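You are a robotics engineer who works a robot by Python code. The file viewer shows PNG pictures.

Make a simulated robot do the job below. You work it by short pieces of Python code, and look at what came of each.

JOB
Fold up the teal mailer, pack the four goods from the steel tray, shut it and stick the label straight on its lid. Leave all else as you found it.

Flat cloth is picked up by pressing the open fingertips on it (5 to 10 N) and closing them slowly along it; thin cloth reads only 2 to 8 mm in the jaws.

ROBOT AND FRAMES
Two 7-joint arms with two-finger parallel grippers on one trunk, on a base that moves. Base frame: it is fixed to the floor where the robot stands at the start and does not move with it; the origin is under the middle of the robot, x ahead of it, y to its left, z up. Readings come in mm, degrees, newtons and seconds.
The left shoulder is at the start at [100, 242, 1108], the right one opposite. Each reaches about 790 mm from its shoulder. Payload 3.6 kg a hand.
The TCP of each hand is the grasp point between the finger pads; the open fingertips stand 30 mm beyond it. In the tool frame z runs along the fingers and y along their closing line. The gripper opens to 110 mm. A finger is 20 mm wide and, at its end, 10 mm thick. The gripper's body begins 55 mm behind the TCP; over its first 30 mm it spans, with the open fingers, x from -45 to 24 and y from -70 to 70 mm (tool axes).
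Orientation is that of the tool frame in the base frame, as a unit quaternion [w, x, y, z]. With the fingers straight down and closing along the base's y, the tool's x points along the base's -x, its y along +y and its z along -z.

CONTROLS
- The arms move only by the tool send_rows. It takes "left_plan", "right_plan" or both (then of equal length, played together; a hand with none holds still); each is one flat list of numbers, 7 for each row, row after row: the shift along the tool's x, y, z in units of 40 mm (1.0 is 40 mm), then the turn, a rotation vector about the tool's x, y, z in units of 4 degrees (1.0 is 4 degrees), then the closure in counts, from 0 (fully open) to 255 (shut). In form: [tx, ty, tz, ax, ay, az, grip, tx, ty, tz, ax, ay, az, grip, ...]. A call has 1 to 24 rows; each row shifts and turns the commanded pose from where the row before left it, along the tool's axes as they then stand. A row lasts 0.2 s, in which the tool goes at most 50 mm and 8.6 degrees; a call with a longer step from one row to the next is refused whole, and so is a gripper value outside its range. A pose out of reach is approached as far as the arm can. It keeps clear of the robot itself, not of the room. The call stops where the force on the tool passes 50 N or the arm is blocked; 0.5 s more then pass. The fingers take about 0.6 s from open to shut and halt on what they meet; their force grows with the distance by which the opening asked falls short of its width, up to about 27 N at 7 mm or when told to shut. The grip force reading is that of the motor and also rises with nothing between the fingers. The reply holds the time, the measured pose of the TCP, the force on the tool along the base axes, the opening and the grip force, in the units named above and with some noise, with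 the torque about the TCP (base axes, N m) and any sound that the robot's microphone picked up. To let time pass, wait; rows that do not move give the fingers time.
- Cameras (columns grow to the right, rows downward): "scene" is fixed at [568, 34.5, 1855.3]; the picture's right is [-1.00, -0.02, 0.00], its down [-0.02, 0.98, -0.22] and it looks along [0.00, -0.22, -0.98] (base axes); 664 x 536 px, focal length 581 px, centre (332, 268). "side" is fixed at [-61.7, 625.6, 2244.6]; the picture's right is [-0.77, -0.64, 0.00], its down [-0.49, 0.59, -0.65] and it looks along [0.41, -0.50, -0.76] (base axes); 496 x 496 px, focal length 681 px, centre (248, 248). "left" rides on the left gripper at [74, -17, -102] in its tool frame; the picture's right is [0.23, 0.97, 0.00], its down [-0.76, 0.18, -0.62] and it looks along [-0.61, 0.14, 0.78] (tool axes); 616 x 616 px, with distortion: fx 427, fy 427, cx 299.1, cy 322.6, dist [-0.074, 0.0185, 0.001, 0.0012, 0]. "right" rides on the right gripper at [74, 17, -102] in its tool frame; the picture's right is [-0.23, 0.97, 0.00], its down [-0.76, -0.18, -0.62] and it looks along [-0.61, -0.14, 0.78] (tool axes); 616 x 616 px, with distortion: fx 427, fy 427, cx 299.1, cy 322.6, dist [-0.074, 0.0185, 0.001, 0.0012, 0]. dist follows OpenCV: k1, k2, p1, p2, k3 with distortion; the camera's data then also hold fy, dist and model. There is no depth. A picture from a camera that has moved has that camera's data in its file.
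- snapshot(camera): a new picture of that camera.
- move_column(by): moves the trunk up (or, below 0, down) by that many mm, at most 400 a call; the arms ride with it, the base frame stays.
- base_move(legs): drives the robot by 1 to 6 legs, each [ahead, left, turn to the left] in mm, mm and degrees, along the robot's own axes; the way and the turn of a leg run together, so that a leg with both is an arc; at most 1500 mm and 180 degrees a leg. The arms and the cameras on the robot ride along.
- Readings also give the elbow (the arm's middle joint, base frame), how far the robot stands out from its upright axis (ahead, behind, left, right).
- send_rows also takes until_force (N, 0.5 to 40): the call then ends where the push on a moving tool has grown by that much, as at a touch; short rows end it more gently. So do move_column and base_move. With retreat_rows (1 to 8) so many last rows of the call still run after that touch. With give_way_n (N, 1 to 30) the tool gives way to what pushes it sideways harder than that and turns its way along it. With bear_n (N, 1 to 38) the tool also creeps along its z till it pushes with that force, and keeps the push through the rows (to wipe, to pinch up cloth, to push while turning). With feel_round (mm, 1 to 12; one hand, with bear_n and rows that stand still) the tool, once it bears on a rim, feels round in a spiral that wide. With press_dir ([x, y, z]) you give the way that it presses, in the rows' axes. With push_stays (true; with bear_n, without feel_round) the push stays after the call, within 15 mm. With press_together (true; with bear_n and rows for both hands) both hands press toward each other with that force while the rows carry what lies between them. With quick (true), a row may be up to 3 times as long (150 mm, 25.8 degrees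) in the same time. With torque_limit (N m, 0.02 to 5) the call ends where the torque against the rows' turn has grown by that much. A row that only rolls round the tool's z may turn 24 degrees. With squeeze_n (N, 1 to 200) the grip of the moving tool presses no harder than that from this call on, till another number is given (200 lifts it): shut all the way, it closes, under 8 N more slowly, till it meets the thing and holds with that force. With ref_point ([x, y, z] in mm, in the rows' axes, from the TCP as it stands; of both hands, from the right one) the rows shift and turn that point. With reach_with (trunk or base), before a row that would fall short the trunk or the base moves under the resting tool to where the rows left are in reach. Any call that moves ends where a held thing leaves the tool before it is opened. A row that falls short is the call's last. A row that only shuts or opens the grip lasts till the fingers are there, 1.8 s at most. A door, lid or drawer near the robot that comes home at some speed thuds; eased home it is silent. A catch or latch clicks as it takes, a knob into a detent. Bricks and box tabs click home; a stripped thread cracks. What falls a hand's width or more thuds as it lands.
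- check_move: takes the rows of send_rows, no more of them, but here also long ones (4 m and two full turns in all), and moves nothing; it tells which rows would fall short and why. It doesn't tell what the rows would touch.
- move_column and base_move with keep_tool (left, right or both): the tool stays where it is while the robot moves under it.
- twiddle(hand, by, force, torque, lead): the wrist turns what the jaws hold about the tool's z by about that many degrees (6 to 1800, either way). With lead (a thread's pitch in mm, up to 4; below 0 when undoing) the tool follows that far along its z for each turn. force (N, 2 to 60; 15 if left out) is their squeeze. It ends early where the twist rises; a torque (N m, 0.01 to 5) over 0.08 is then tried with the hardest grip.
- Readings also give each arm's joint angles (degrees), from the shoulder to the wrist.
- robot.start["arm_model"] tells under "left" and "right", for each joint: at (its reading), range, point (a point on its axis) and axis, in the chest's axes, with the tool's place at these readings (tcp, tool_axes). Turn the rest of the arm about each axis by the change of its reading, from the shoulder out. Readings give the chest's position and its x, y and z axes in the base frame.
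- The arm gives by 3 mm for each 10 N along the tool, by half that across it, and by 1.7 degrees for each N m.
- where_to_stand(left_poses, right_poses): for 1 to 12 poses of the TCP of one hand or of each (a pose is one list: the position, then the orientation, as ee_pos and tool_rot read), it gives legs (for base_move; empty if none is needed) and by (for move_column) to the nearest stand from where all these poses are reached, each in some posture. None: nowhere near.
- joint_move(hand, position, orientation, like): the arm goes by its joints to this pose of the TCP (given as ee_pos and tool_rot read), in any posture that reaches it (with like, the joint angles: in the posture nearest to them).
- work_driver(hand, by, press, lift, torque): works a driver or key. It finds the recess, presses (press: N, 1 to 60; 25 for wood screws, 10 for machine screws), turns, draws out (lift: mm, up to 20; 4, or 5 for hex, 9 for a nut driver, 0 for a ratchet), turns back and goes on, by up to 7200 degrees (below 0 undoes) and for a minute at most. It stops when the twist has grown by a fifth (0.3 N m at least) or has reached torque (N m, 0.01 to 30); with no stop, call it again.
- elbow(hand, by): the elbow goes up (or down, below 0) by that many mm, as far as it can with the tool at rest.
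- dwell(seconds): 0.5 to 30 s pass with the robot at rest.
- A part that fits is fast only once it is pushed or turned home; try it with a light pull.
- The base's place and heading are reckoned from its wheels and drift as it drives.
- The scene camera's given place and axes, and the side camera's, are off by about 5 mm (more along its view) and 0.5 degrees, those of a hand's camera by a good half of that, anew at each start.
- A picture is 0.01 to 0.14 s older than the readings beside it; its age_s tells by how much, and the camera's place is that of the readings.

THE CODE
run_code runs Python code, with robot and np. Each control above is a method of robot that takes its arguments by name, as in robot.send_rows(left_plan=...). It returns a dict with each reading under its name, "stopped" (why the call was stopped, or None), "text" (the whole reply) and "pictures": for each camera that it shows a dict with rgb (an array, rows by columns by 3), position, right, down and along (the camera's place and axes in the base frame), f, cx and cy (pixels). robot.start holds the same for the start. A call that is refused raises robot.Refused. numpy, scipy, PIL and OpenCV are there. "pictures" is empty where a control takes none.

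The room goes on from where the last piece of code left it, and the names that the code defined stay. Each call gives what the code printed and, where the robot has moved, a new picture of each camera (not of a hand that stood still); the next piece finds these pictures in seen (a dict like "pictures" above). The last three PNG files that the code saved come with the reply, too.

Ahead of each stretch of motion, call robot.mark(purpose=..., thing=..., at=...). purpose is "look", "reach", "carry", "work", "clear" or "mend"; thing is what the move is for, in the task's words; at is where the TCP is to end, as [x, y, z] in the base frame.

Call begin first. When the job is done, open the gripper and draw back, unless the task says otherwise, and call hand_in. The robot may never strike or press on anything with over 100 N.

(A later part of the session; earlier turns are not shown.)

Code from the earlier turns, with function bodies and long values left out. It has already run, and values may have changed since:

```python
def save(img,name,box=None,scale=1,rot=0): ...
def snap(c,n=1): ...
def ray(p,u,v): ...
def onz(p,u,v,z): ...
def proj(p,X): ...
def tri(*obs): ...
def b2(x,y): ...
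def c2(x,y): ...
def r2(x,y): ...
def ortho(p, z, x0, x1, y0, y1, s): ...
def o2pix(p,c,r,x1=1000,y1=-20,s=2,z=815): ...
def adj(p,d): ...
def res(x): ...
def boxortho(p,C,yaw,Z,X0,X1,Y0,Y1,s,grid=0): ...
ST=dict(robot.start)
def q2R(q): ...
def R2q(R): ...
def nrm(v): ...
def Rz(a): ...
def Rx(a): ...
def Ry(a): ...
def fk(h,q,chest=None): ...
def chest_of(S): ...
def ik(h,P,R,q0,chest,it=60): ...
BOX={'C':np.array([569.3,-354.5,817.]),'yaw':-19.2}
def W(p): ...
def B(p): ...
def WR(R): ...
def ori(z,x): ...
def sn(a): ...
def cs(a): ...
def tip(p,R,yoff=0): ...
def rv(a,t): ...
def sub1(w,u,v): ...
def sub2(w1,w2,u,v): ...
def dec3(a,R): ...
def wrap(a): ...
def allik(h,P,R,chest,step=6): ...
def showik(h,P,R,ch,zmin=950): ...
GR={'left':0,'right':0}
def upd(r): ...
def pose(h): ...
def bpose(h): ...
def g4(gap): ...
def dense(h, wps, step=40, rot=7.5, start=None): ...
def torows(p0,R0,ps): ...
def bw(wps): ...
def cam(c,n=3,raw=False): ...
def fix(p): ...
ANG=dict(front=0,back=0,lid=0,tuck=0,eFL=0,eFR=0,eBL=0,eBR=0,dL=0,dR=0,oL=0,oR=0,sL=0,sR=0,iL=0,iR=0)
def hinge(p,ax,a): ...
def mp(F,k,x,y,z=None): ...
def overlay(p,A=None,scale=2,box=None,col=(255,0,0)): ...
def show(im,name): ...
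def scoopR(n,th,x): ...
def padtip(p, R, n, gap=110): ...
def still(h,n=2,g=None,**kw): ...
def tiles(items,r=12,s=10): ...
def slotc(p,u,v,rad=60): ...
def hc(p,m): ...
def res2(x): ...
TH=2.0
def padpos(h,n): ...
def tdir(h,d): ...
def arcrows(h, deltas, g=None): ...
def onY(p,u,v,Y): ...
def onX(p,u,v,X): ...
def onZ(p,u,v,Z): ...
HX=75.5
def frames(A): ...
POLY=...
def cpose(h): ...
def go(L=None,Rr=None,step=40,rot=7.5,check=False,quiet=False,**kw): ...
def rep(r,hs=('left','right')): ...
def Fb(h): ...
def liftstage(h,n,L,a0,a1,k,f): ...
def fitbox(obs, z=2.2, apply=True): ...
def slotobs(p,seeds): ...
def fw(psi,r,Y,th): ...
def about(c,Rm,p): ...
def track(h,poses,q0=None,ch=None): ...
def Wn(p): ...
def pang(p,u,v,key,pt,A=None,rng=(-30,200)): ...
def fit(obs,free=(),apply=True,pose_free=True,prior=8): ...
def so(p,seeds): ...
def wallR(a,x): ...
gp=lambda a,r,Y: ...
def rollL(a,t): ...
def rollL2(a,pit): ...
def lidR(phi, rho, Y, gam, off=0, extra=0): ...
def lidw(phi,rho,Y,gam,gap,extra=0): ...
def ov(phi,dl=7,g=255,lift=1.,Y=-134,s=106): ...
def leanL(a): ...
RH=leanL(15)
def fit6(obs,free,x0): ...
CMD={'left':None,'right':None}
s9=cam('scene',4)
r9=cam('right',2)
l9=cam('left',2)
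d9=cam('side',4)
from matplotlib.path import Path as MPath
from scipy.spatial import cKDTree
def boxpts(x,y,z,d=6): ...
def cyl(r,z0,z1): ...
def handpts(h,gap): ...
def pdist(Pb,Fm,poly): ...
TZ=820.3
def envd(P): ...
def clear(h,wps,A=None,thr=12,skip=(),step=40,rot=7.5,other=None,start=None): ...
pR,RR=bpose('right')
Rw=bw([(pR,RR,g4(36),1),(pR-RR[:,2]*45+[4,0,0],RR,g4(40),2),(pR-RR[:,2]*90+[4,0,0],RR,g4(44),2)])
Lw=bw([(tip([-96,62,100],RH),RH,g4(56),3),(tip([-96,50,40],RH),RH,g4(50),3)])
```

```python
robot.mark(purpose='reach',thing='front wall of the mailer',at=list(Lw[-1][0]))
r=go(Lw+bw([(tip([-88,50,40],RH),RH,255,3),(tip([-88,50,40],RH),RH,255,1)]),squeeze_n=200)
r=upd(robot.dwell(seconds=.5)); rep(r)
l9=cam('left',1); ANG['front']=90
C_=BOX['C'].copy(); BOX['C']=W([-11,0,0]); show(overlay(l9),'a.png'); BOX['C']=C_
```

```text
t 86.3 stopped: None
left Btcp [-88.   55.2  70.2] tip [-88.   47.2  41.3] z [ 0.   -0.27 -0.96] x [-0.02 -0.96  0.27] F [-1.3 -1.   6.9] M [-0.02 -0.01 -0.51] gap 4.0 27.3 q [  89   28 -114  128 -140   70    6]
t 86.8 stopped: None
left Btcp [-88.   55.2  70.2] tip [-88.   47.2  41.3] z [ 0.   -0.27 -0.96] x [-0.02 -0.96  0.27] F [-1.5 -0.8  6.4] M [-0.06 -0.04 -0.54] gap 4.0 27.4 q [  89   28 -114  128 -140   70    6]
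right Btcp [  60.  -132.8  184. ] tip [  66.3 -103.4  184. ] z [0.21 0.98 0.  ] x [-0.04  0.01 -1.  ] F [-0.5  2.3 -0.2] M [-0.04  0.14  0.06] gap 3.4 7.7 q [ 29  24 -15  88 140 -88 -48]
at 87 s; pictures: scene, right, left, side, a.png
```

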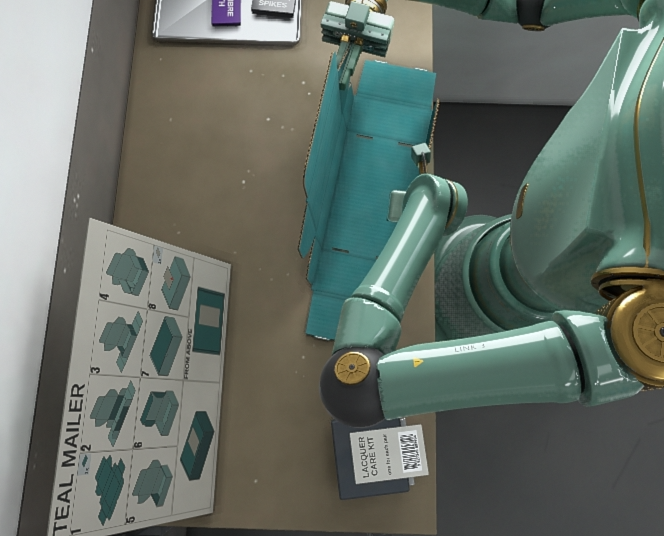

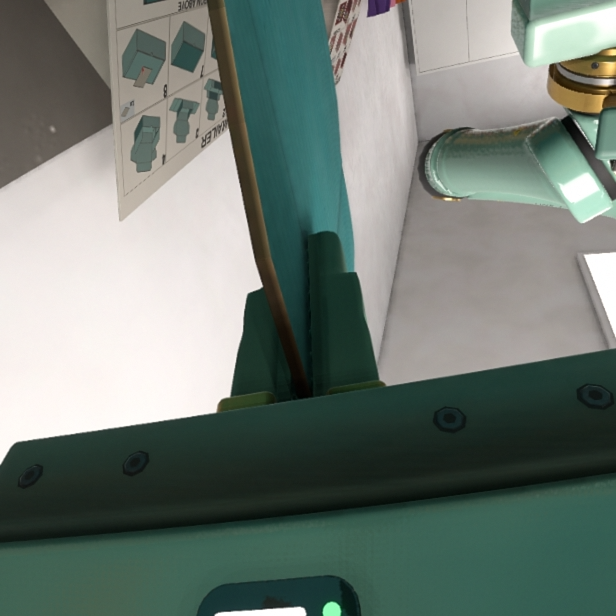

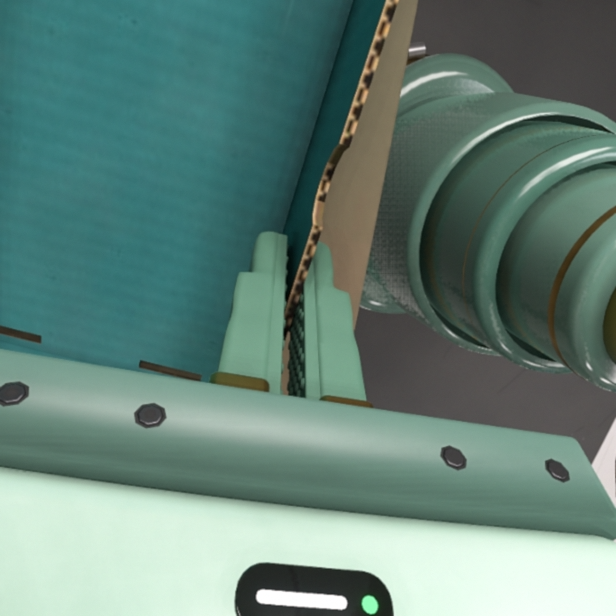

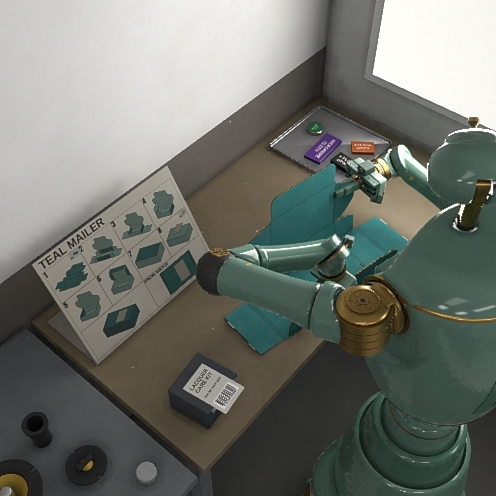

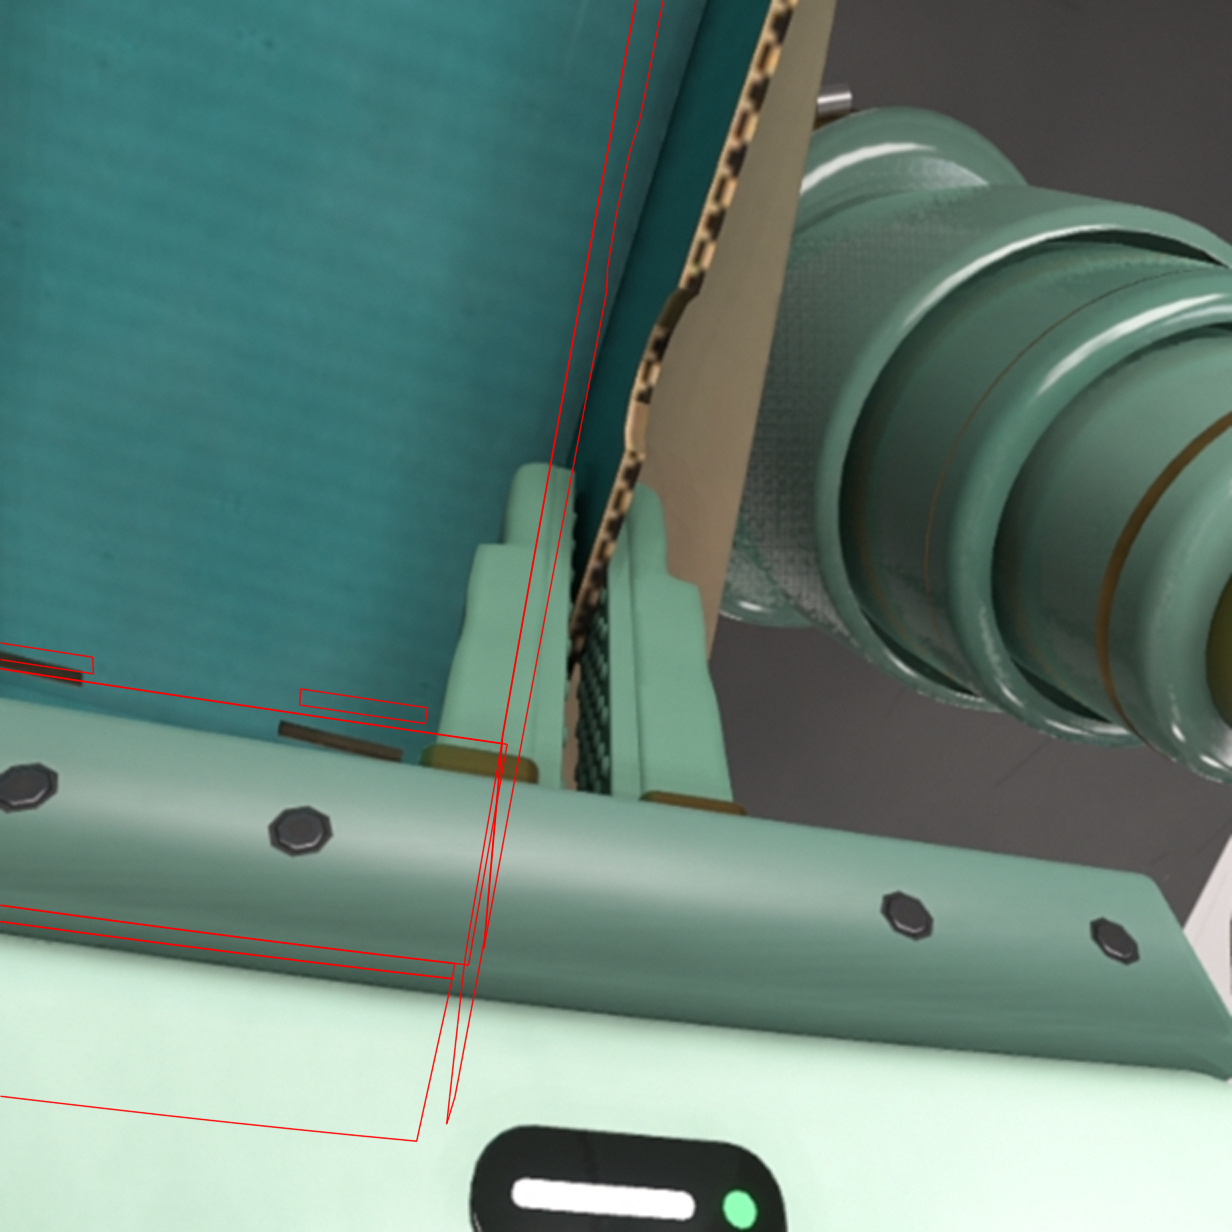

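```python
pR,RR=pose('right'); Cold,yold=BOX['C'].copy(),BOX['yaw']
BOX['C']=np.array([505,-335,821.3]); BOX['yaw']=-18.
Lg=tip([-77,44,40],RH)
Lw=bw([(Lg,RH,255,6)])
Rw=[(pR,RR,g4(50),2),(pR-RR[:,2]*10,RR,g4(60),2),(pR-RR[:,2]*50,RR,g4(60),2),(pR-RR[:,2]*90,RR,g4(60),2)]
ANG.update(back=82,lid=0,dR=5); clear('right',Rw); go(Lw,Rw,check=True)
robot.mark(purpose='carry',thing='teal mailer (turn its right side over the table edge)',at=list(Lw[-1][0]))
r=go(Lw,Rw,squeeze_n=200)
l9=cam('left',2); r9=cam('right',2); s9=cam('scene',3); show(overlay(l9),'a.png'); show(overlay(r9),'b.png'); show(overlay(s9,scale=3,box=(250,0,490,370)),'c.png')
```

```text
right 8 rows; near: {'f+:dR': (6.0, 1), 'f-:lid': (6.1, 1), 'f-:dR': (6.6, 1), 'body:dR': (6.5, 1)}
8 rows: every row is in reach
t 89.5 stopped: None
left Btcp [-76.7  51.2  70.9] tip [-76.5  43.3  42. ] z [ 0.01 -0.26 -0.96] x [ 0.   -0.96  0.26] F [-0.9 -0.1  4. ] M [-0.19 -0.03  0.11] gap 2.7 27.6 q [  92   33 -116  126 -129   63  -14]
right Btcp [ 103.6 -216.   185.5] tip [ 102.9 -186.   185.5] z [-0.02  1.    0.  ] x [-0.04  0.   -1.  ] F [-0.3  0.  -0.1] M [ 0.01  0.01 -0.01] gap 59.7 0.0 q [ 28  33 -10  83 153 -98 -48]
at 90 s; pictures: scene, right, left, side, a.png, b.png, c.png
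```

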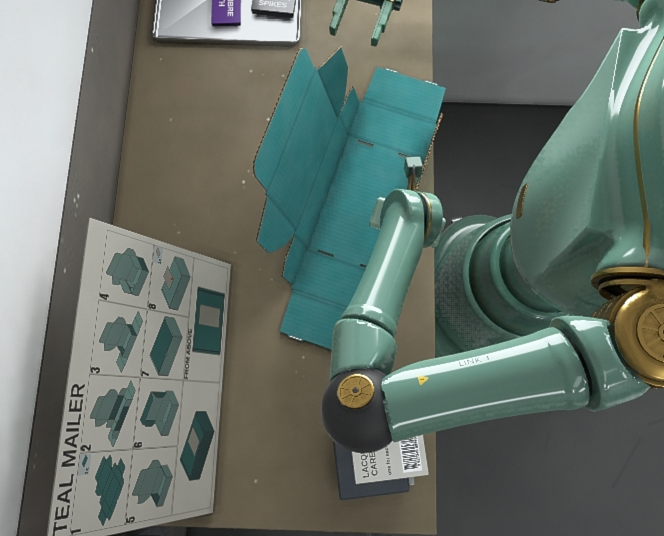

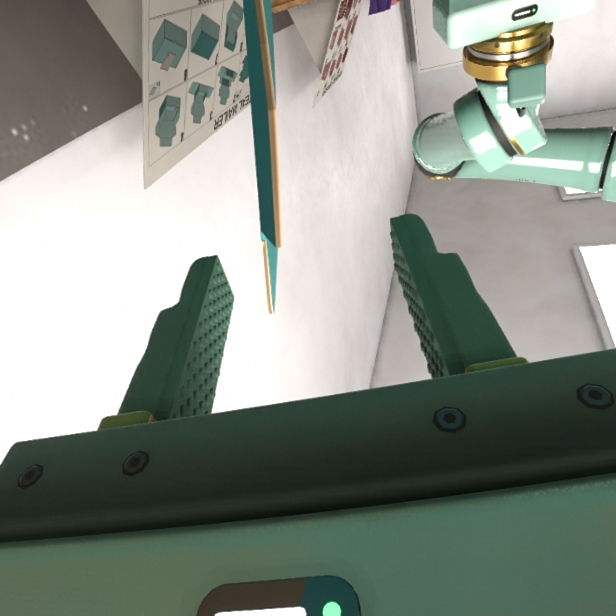

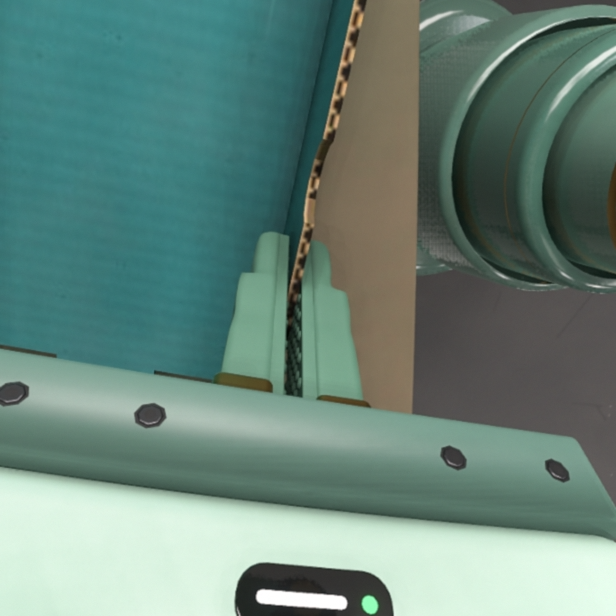

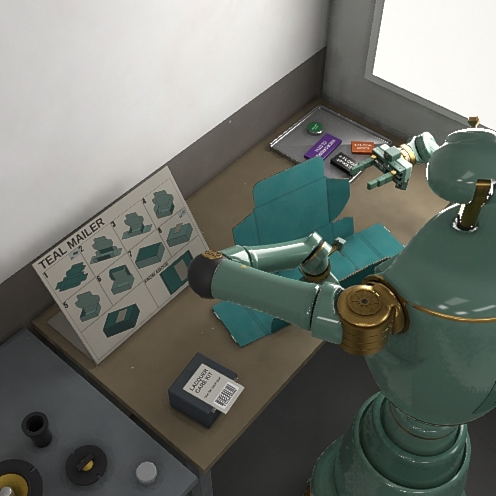

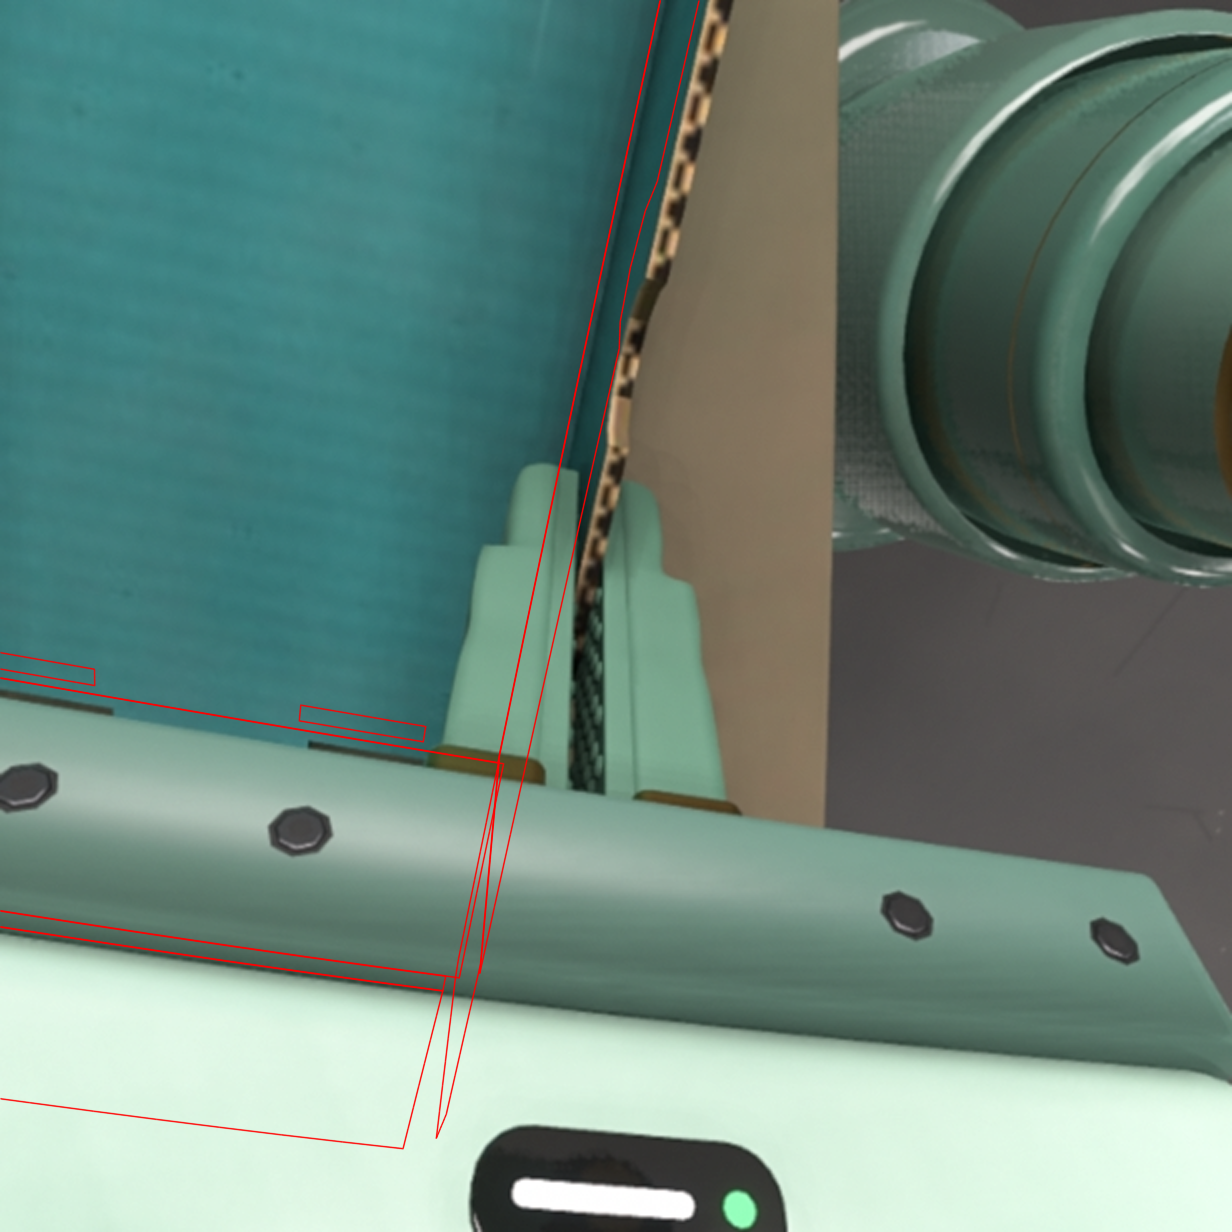

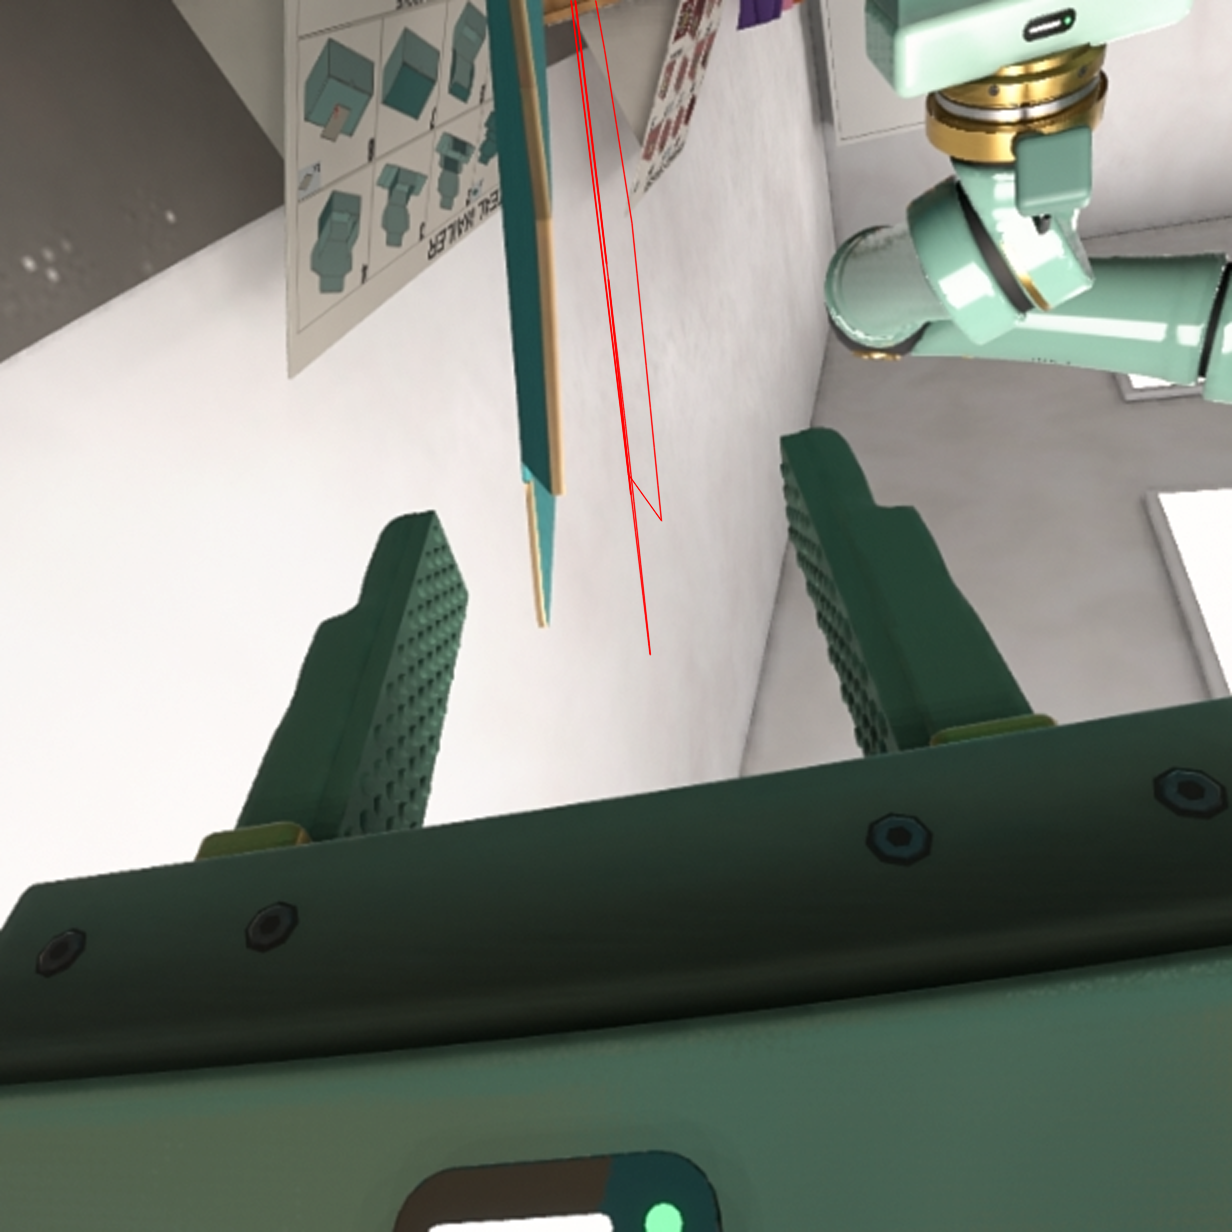

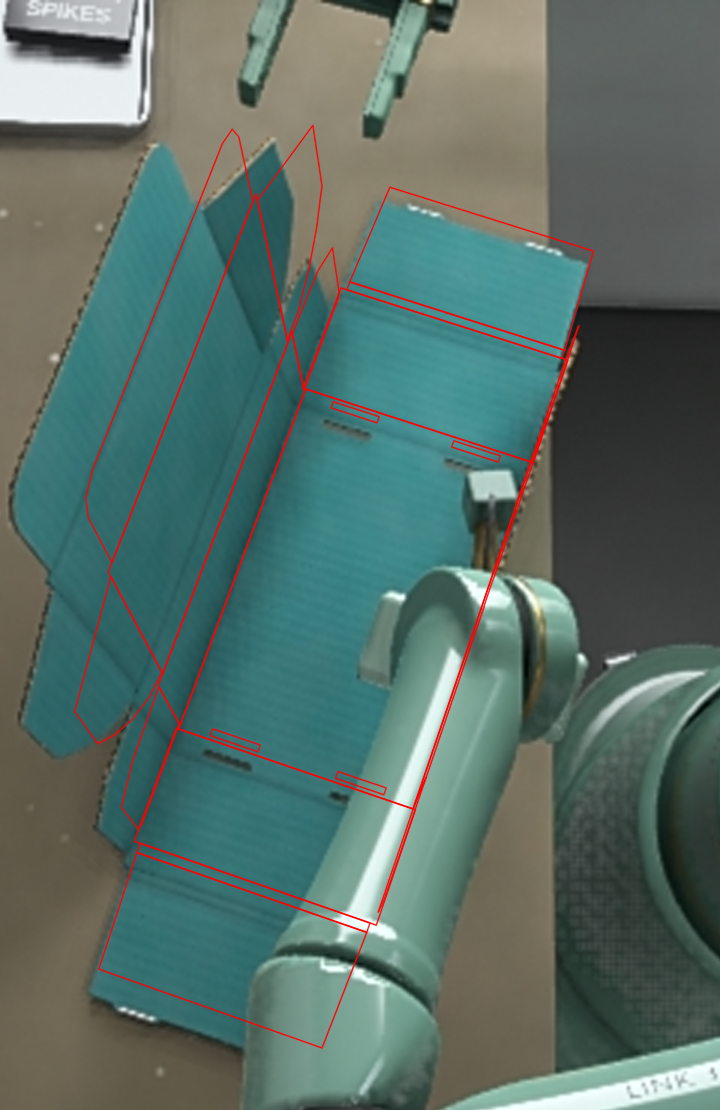

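```python
def c3(x,y,x0=250,y0=0,s=3): return (x0+(x+.5)/s-.5,y0+(y+.5)/s-.5)
ANG.update(back=76,lid=0,dR=8)
BOX['C']=W([0,12,0])
fit([(l9,154,372,'base',-24.5,111.5),(l9,56,355,'base',24.5,111.5),(r9,279,246,'dR',270,-175),(r9,275,108,'dR',216,-175),(r9,273,313,'tuck',364,-100),(r9,264,237,'lid',299,-109.5),
 (s9,*c3(378,202),'iR',70,-274),(s9,*c3(587,266),'iR',-70,-274),(s9,*c3(90,993),'iL',70,274),(s9,*c3(49,580),'lid',299,109.5)],['back','lid','dR'])
print(bpose('left')[0])
def Rlean(th,yaw=0): return Rz(yaw)@ori([0,sn(th),-cs(th)],[-1,0,0])
def earpt(front,s,e,lever,Z,wall,off=11):
    # tip centre that holds a corner flap at angle e; s=-1 right, +1 left
    sx=-1 if front else 1; hx=sx*(HX+(Z-2)*cs(wall)/sn(wall))
    d=np.array([-sx*sn(e),s*cs(e),0]); n=np.array([sx*cs(e),s*sn(e),0])
    return np.array([hx,s*117,Z])+d*lever+n*off
def tw(p,R,g=255,*n): return (tip(p,R),R,g)+n
earB=[tw(earpt(0,-1,e,l,Z,w,o),Rlean(50,y)) for e,l,Z,w,o,y in[(0,46,20,76,26,0),(12,47,20,85,12,0),(35,49,22,88,11,0),(60,50,26,86,11,-4),(85,50,30,82,11,-10),(108,50,32,78,11,-16),(128,50,32,74,12,-21),(146,50,32,72,13,-25)]]
appr=[(bpose('right')[0]+[8,-10,-25],Ry(30)@bpose('right')[1],g4(40)),tw([122,-192,75],Ry(-20)@Rlean(60),g4(10)),earB[0]]
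clear('right',bw(appr),other=True); go(None,bw(appr+earB[1:]),check=True)
for (e,w),wp in zip([(12,85),(35,88),(60,86),(85,82),(108,78),(128,74),(146,72)],earB[1:]):
    b=bw([wp]); clear('right',b,dict(ANG,eBR=e,back=w),start=(b[0][0],b[0][1]),other=True) if GR.update(right=255) is None else 0
GR['right']=g4(60)
```

```text
fit C [ 507.  -322.4] yaw -17.41 {'back': 72.4, 'lid': 3.1, 'dR': 10.4} res [-0.4  0.4 -1.   1.1  0.9  0.5 -0.7 -0.7 -1.   2.5  0.4  0.6  1.3  0.5 -0.2 -0.   2.7 -0.1  0.5  1.6]
[-74.29371029  39.36133651  70.9       ]
right 14 rows; near: {'f+:eBR': (0.5, 14), 'f-:eBR': (4.8, 14)}
21 rows: every row is in reach
right 1 rows; near: {'f+:eBR': (0.0, 1), 'f-:eBR': (0.0, 1), 'f-:oR': (10.3, 1)}
right 1 rows; near: {'f+:eBR': (0.0, 1), 'f-:eBR': (0.0, 1)}
right 1 rows; near: {'f+:eBR': (0.0, 1), 'f-:eBR': (2.5, 1)}
right 1 rows; near: {'f+:eBR': (0.0, 1), 'f-:eBR': (5.5, 1)}
right 1 rows; near: {'f+:eBR': (1.5, 1), 'f-:eBR': (7.4, 1)}
right 1 rows; near: {'f+:eBR': (0.4, 1), 'f-:eBR': (5.2, 1)}
right 1 rows; near: {'f+:eBR': (0.2, 1), 'f-:eBR': (3.6, 1)}
at 90 s; pictures: scene, side
```

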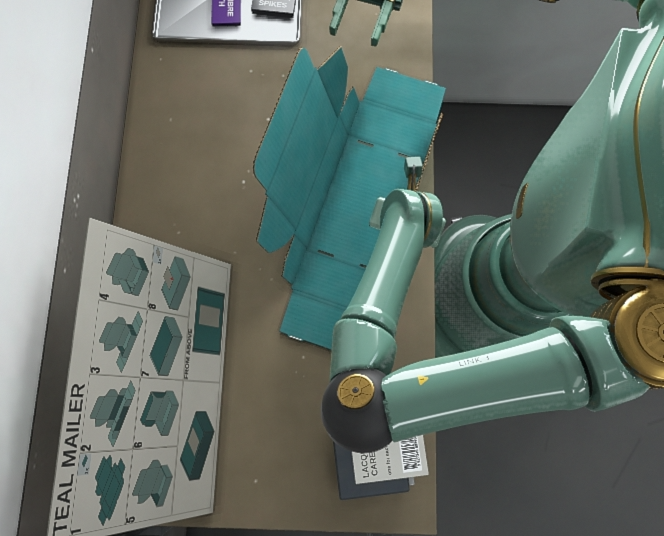

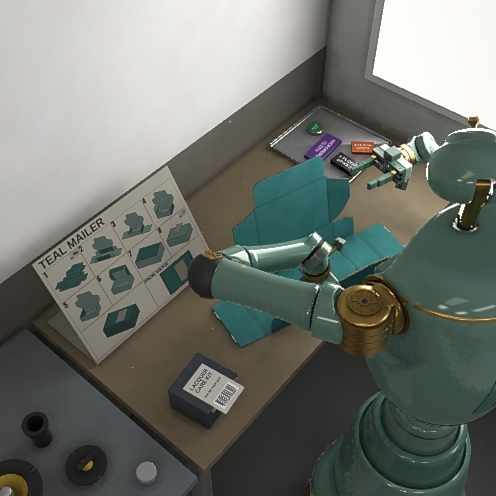

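```python
robot.mark(purpose='work',thing='front wall of the mailer (hold it upright)',at=list(pose('left')[0]))
r=still('left',3,bear_n=11,press_dir=tdir('left',[0,0,-1]),push_stays=True); CMD['left']=None
earB[0]=tw(earpt(0,-1,0,46,22,72,36),Rlean(50)); appr[-1]=earB[0]; appr[1]=tw([128,-192,75],Ry(-20)@Rlean(60),g4(10))
clear('right',bw(appr),other=True)
robot.mark(purpose='reach',thing='rear right corner flap',at=list(W(earB[0][0])))
r=go(None,bw(appr))
r10=cam('right',1); show(overlay(r10),'a.png')
```

```text
t 90.3 stopped: None
left Btcp [-74.3  39.4  70.9] tip [-74.2  31.4  42. ] z [ 0.   -0.26 -0.96] x [-0.01 -0.96  0.26] F [-1.2 -0.4 12.2] M [-0.14 -0.03  0.11] gap 2.7 27.0 q [  92   33 -116  126 -129   63  -14]
right 14 rows; near: {'f+:eBR': (11.7, 14)}
t 93.5 stopped: None
right Btcp [ 117.6 -187.7   40.8] tip [ 118.1 -164.7   21.5] z [ 0.01  0.77 -0.64] x [-1.    0.01 -0.01] F [-0.4 -0.8 -0.2] M [-0.02  0.    0.  ] gap 0.0 20.6 q [ 42  39 -45  82 118 -75  40]
at 94 s; pictures: scene, right, side, a.png
```

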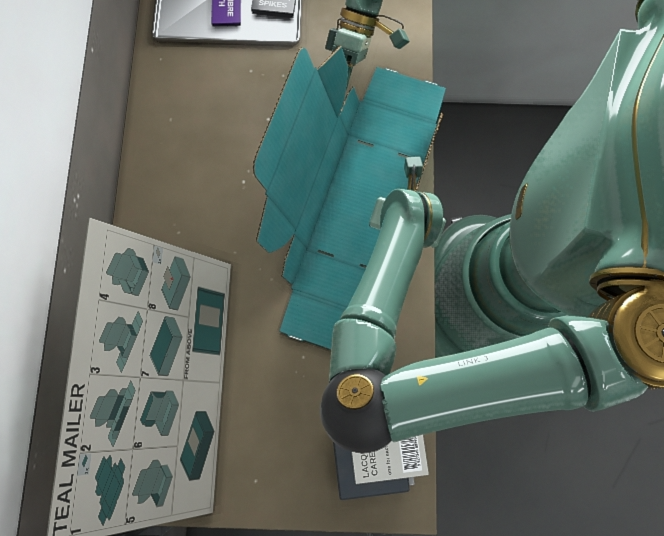

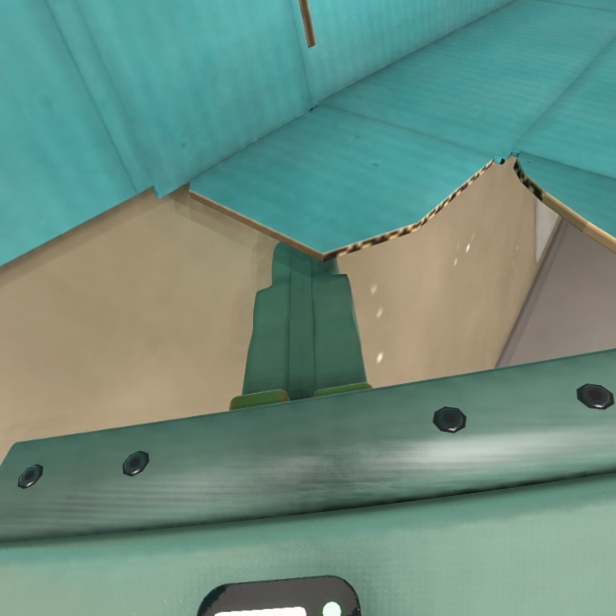

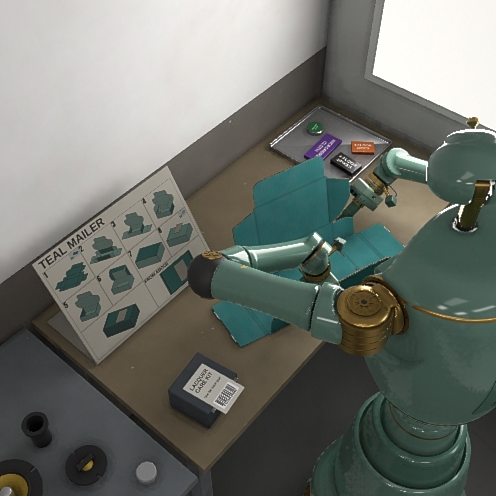

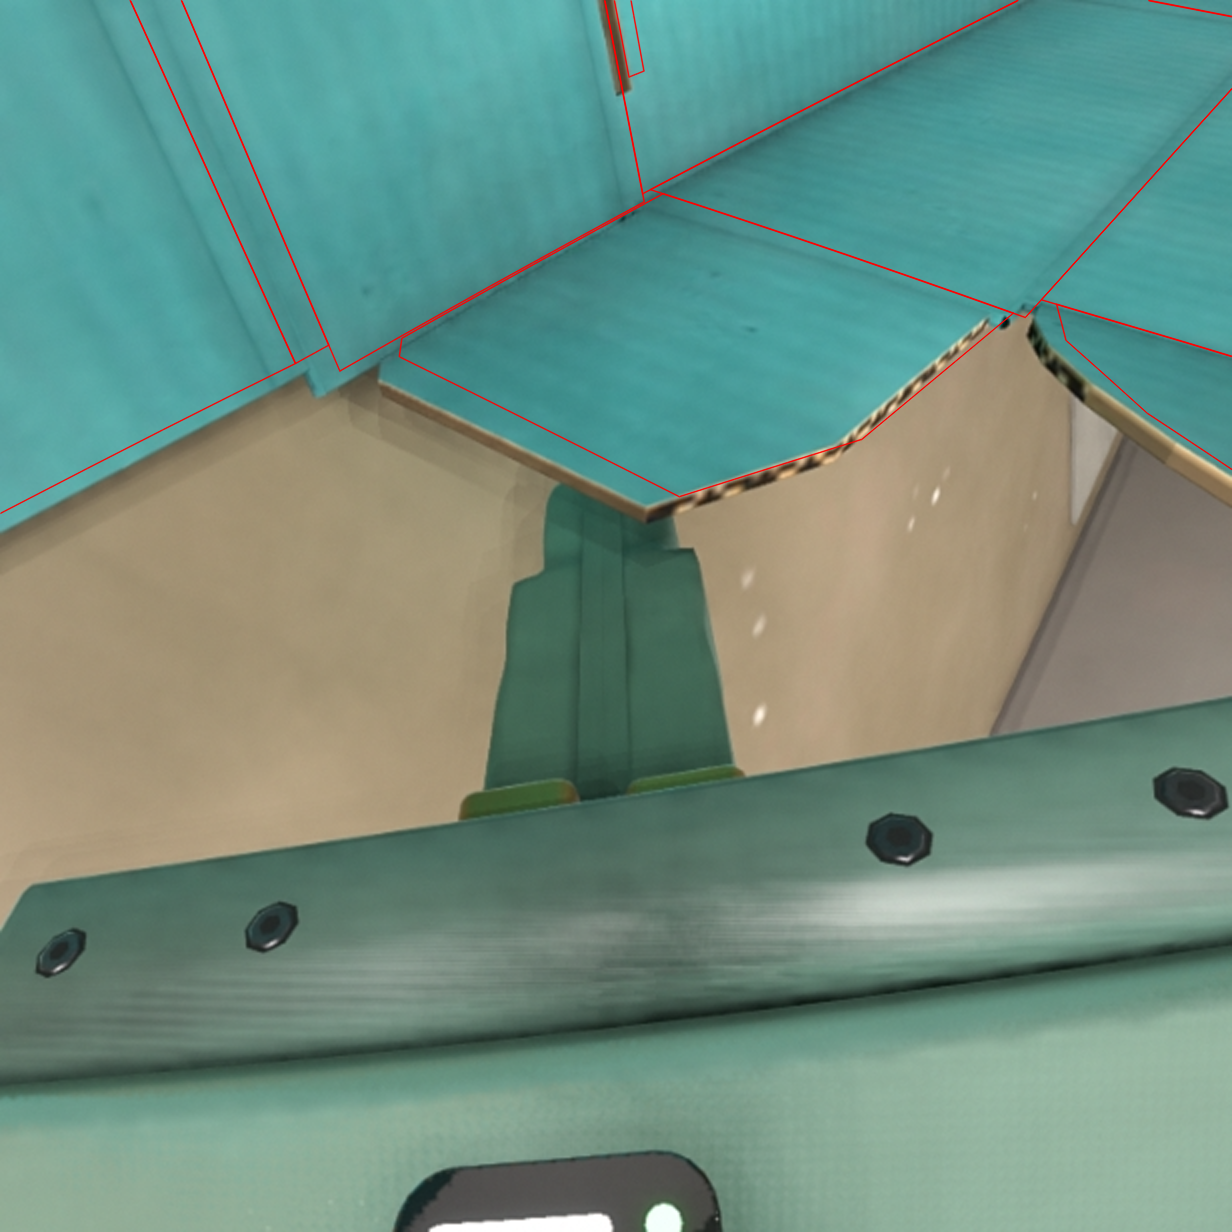

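```python
fit([(r10,312,46,'base',55.6,-113.6),(r10,159,198,'oR',77,-194.3),(r10,324,253,'eBR',132,-187.7),(r10,415,222,'eBR',144,-163),(r10,313,108,'base',76.5,-118.5),(r10,517,153,'lid',149.5,-109.5),(l9,154,372,'base',-24.5,111.5)],['back'],prior=4)
robot.mark(purpose='work',thing='rear right corner flap',at=list(W(earB[-1][0])))
r=go(None,bw([earB[1]+(2,)]+earB[2:5])); rep(r,('left',))
r10=cam('right',1); show(overlay(r10,dict(ANG,eBR=85,back=82)),'a.png')
```

```text
fit C [ 507.  -327.9] yaw -17.60 {'back': 74.8} res [-0.6 -2.7 -1.9 -0.9  1.9  1.8  5.4  1.3  1.3 -1.1  0.3 -1.5 -2.6 -5.9]
t 95.1 stopped: None
right Btcp [  28.5 -156.7   50.4] tip [  32.8 -134.2   31.1] z [ 0.14  0.75 -0.64] x [-0.98  0.18 -0.  ] F [ 1.3 -0.8 -0.3] M [-0.04 -0.03 -0.01] gap 0.0 21.3 q [ 28  49 -46 111  94 -55  62]
t 95.1 stopped: None
left Btcp [-77.1  44.6  69.3] tip [-76.9  36.7  40.3] z [ 0.   -0.26 -0.97] x [-0.01 -0.97  0.26] F [-1.9 -1.3 11.2] M [ 0.16  0.07 -0.05] gap 2.7 27.1 q [  93   33 -116  126 -129   64  -14]
at 95 s; pictures: scene, right, side, a.png
```

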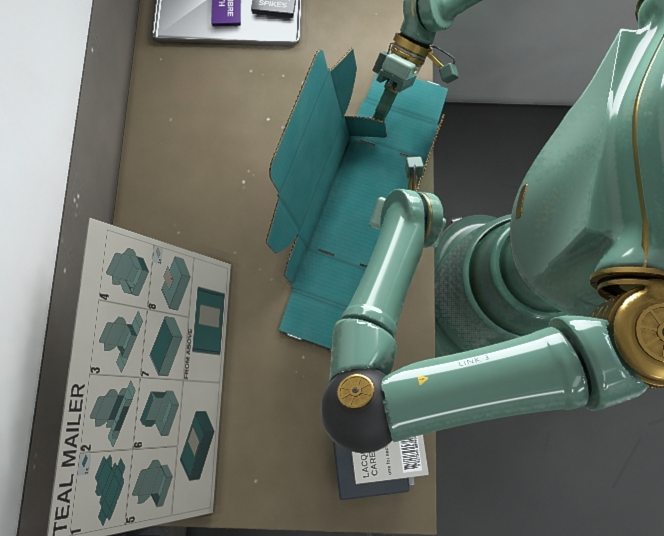

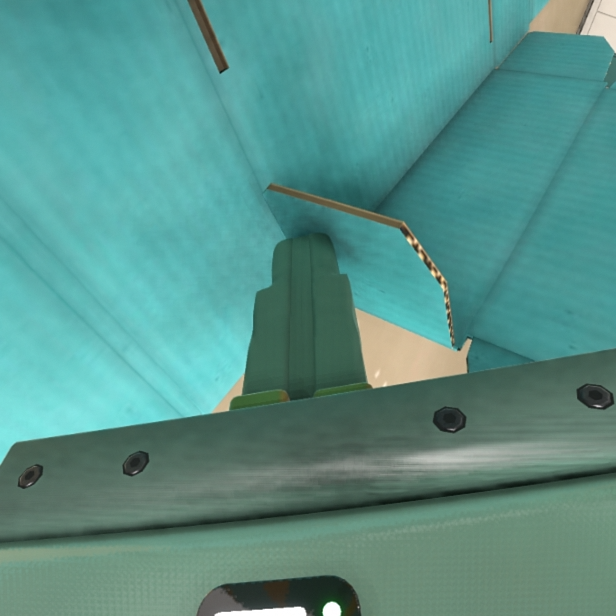

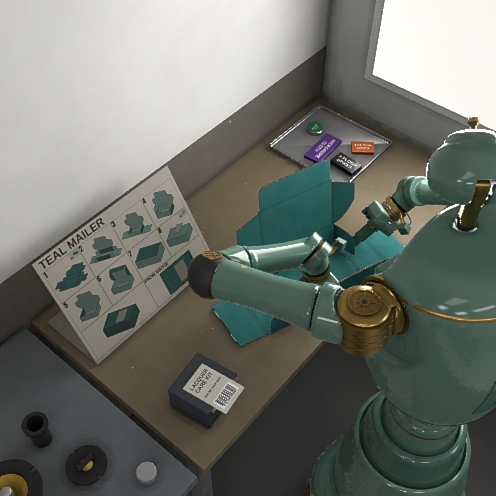

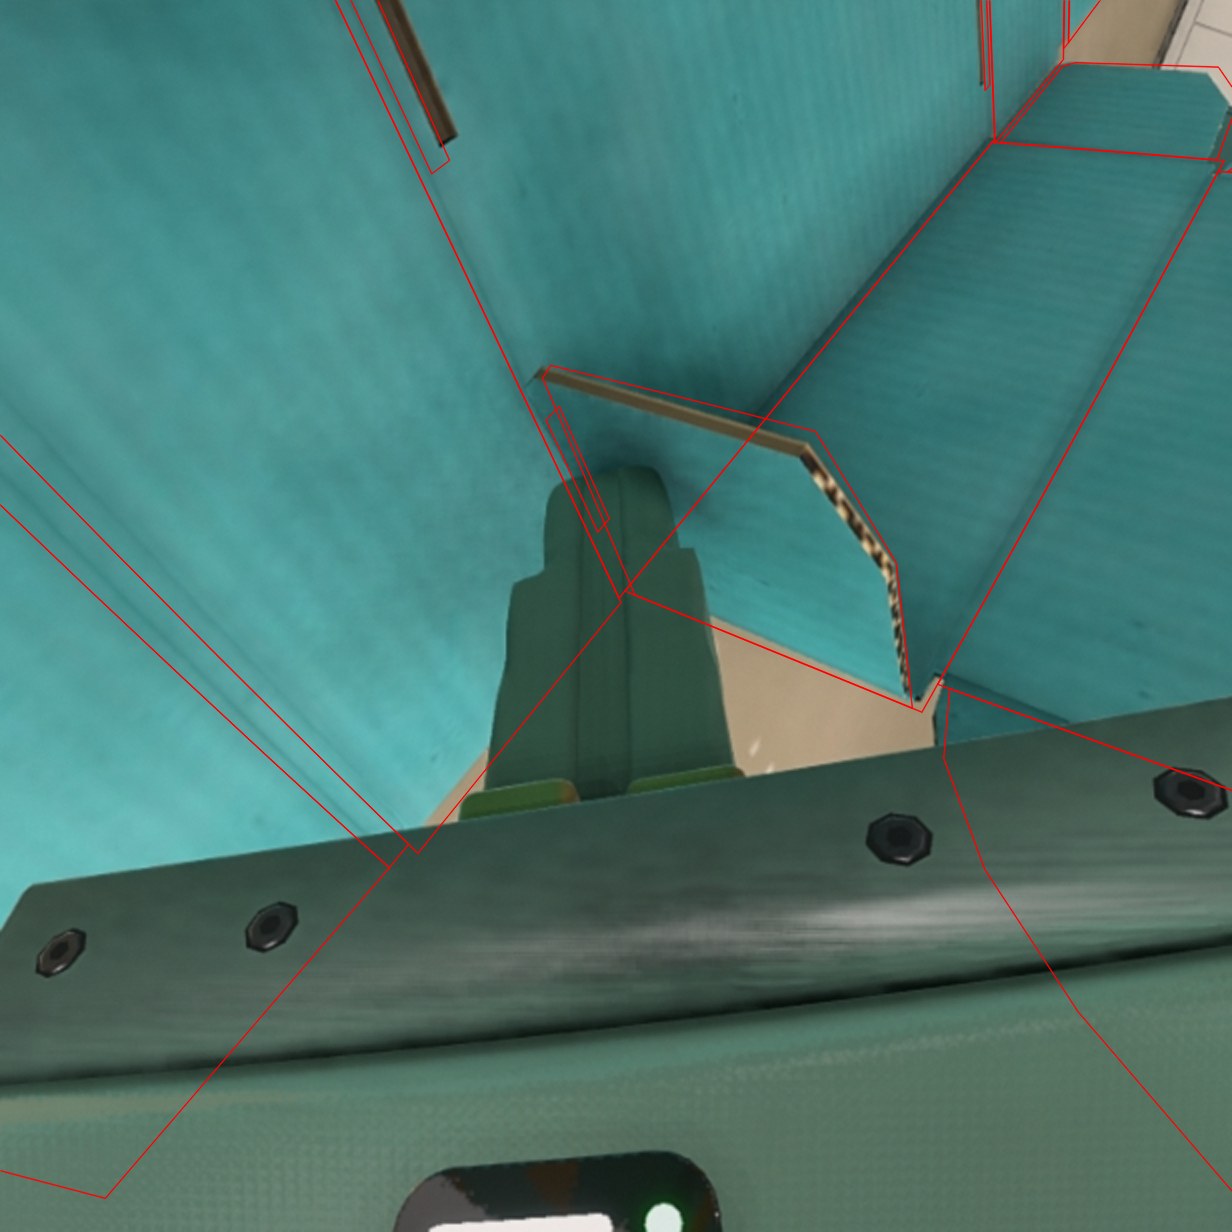

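```python
r=go(None,bw(earB[5:]+[earB[-1]+(4,)]))
r11=cam('right',1); show(overlay(r11,dict(ANG,eBR=146,back=72)),'a.png')
back=[earB[6],earB[5],earB[4],tw([20,-165,32],Rlean(50,-3)),tw([-35,-203,34],Rlean(50)),tw([-92,-204,30],Rlean(50)),tw([-101,-185,25],Rlean(50)),tw(earpt(1,-1,0,46,21,90,24),Rlean(50))]
earF=[tw(earpt(1,-1,e,l,Z,90,o),Rlean(50,y)) for e,l,Z,o,y in[(12,47,21,12,0),(35,49,22,11,0),(60,50,25,11,3),(85,50,28,11,6),(108,50,30,11,10),(128,50,30,12,14),(146,50,30,13,18)]]
clear('right',bw(back),dict(ANG,eBR=146),other=True)
for e,wp in zip([12,35,60,85,108,128,146],earF):
    b=bw([wp]); clear('right',b,dict(ANG,eFR=e,eBR=70),start=(b[0][0],b[0][1]),other=True,thr=15)
go(None,bw(back+earF),check=True)
```

```text
t 97.1 stopped: None
right Btcp [  38.  -105.2   52.2] tip [ 48.  -84.4  33. ] z [ 0.33  0.69 -0.64] x [-0.9   0.43 -0.01] F [-0.  -0.3  1.2] M [ 0.01 -0.01 -0.01] gap 0.0 20.7 q [ 25  39 -46 116  64 -56  93]
right 10 rows; near: {'f+:eFR': (9.6, 7), 'f-:eFR': (11.0, 10)}
right 1 rows; near: {'f+:eFR': (0.0, 1), 'f-:table': (14.3, 1), 'f-:eFR': (0.0, 1), 'f-:oR': (11.3, 1)}
right 1 rows; near: {'f+:eFR': (0.0, 1), 'f-:eFR': (0.0, 1), 'f-:oR': (12.3, 1)}
right 1 rows; near: {'f+:eFR': (0.0, 1), 'f-:eFR': (2.6, 1)}
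right 1 rows; near: {'f+:eFR': (0.0, 1), 'f-:eFR': (6.1, 1)}
right 1 rows; near: {'f+:eFR': (0.2, 1), 'f-:eFR': (6.6, 1)}
right 1 rows; near: {'f+:eFR': (0.0, 1), 'f-:eFR': (4.9, 1)}
right 1 rows; near: {'f+:eFR': (0.0, 1), 'f-:eFR': (3.8, 1), 'body:eBR': (3.2, 1)}
17 rows: every row is in reach
at 97 s; pictures: scene, right, side, a.png
```

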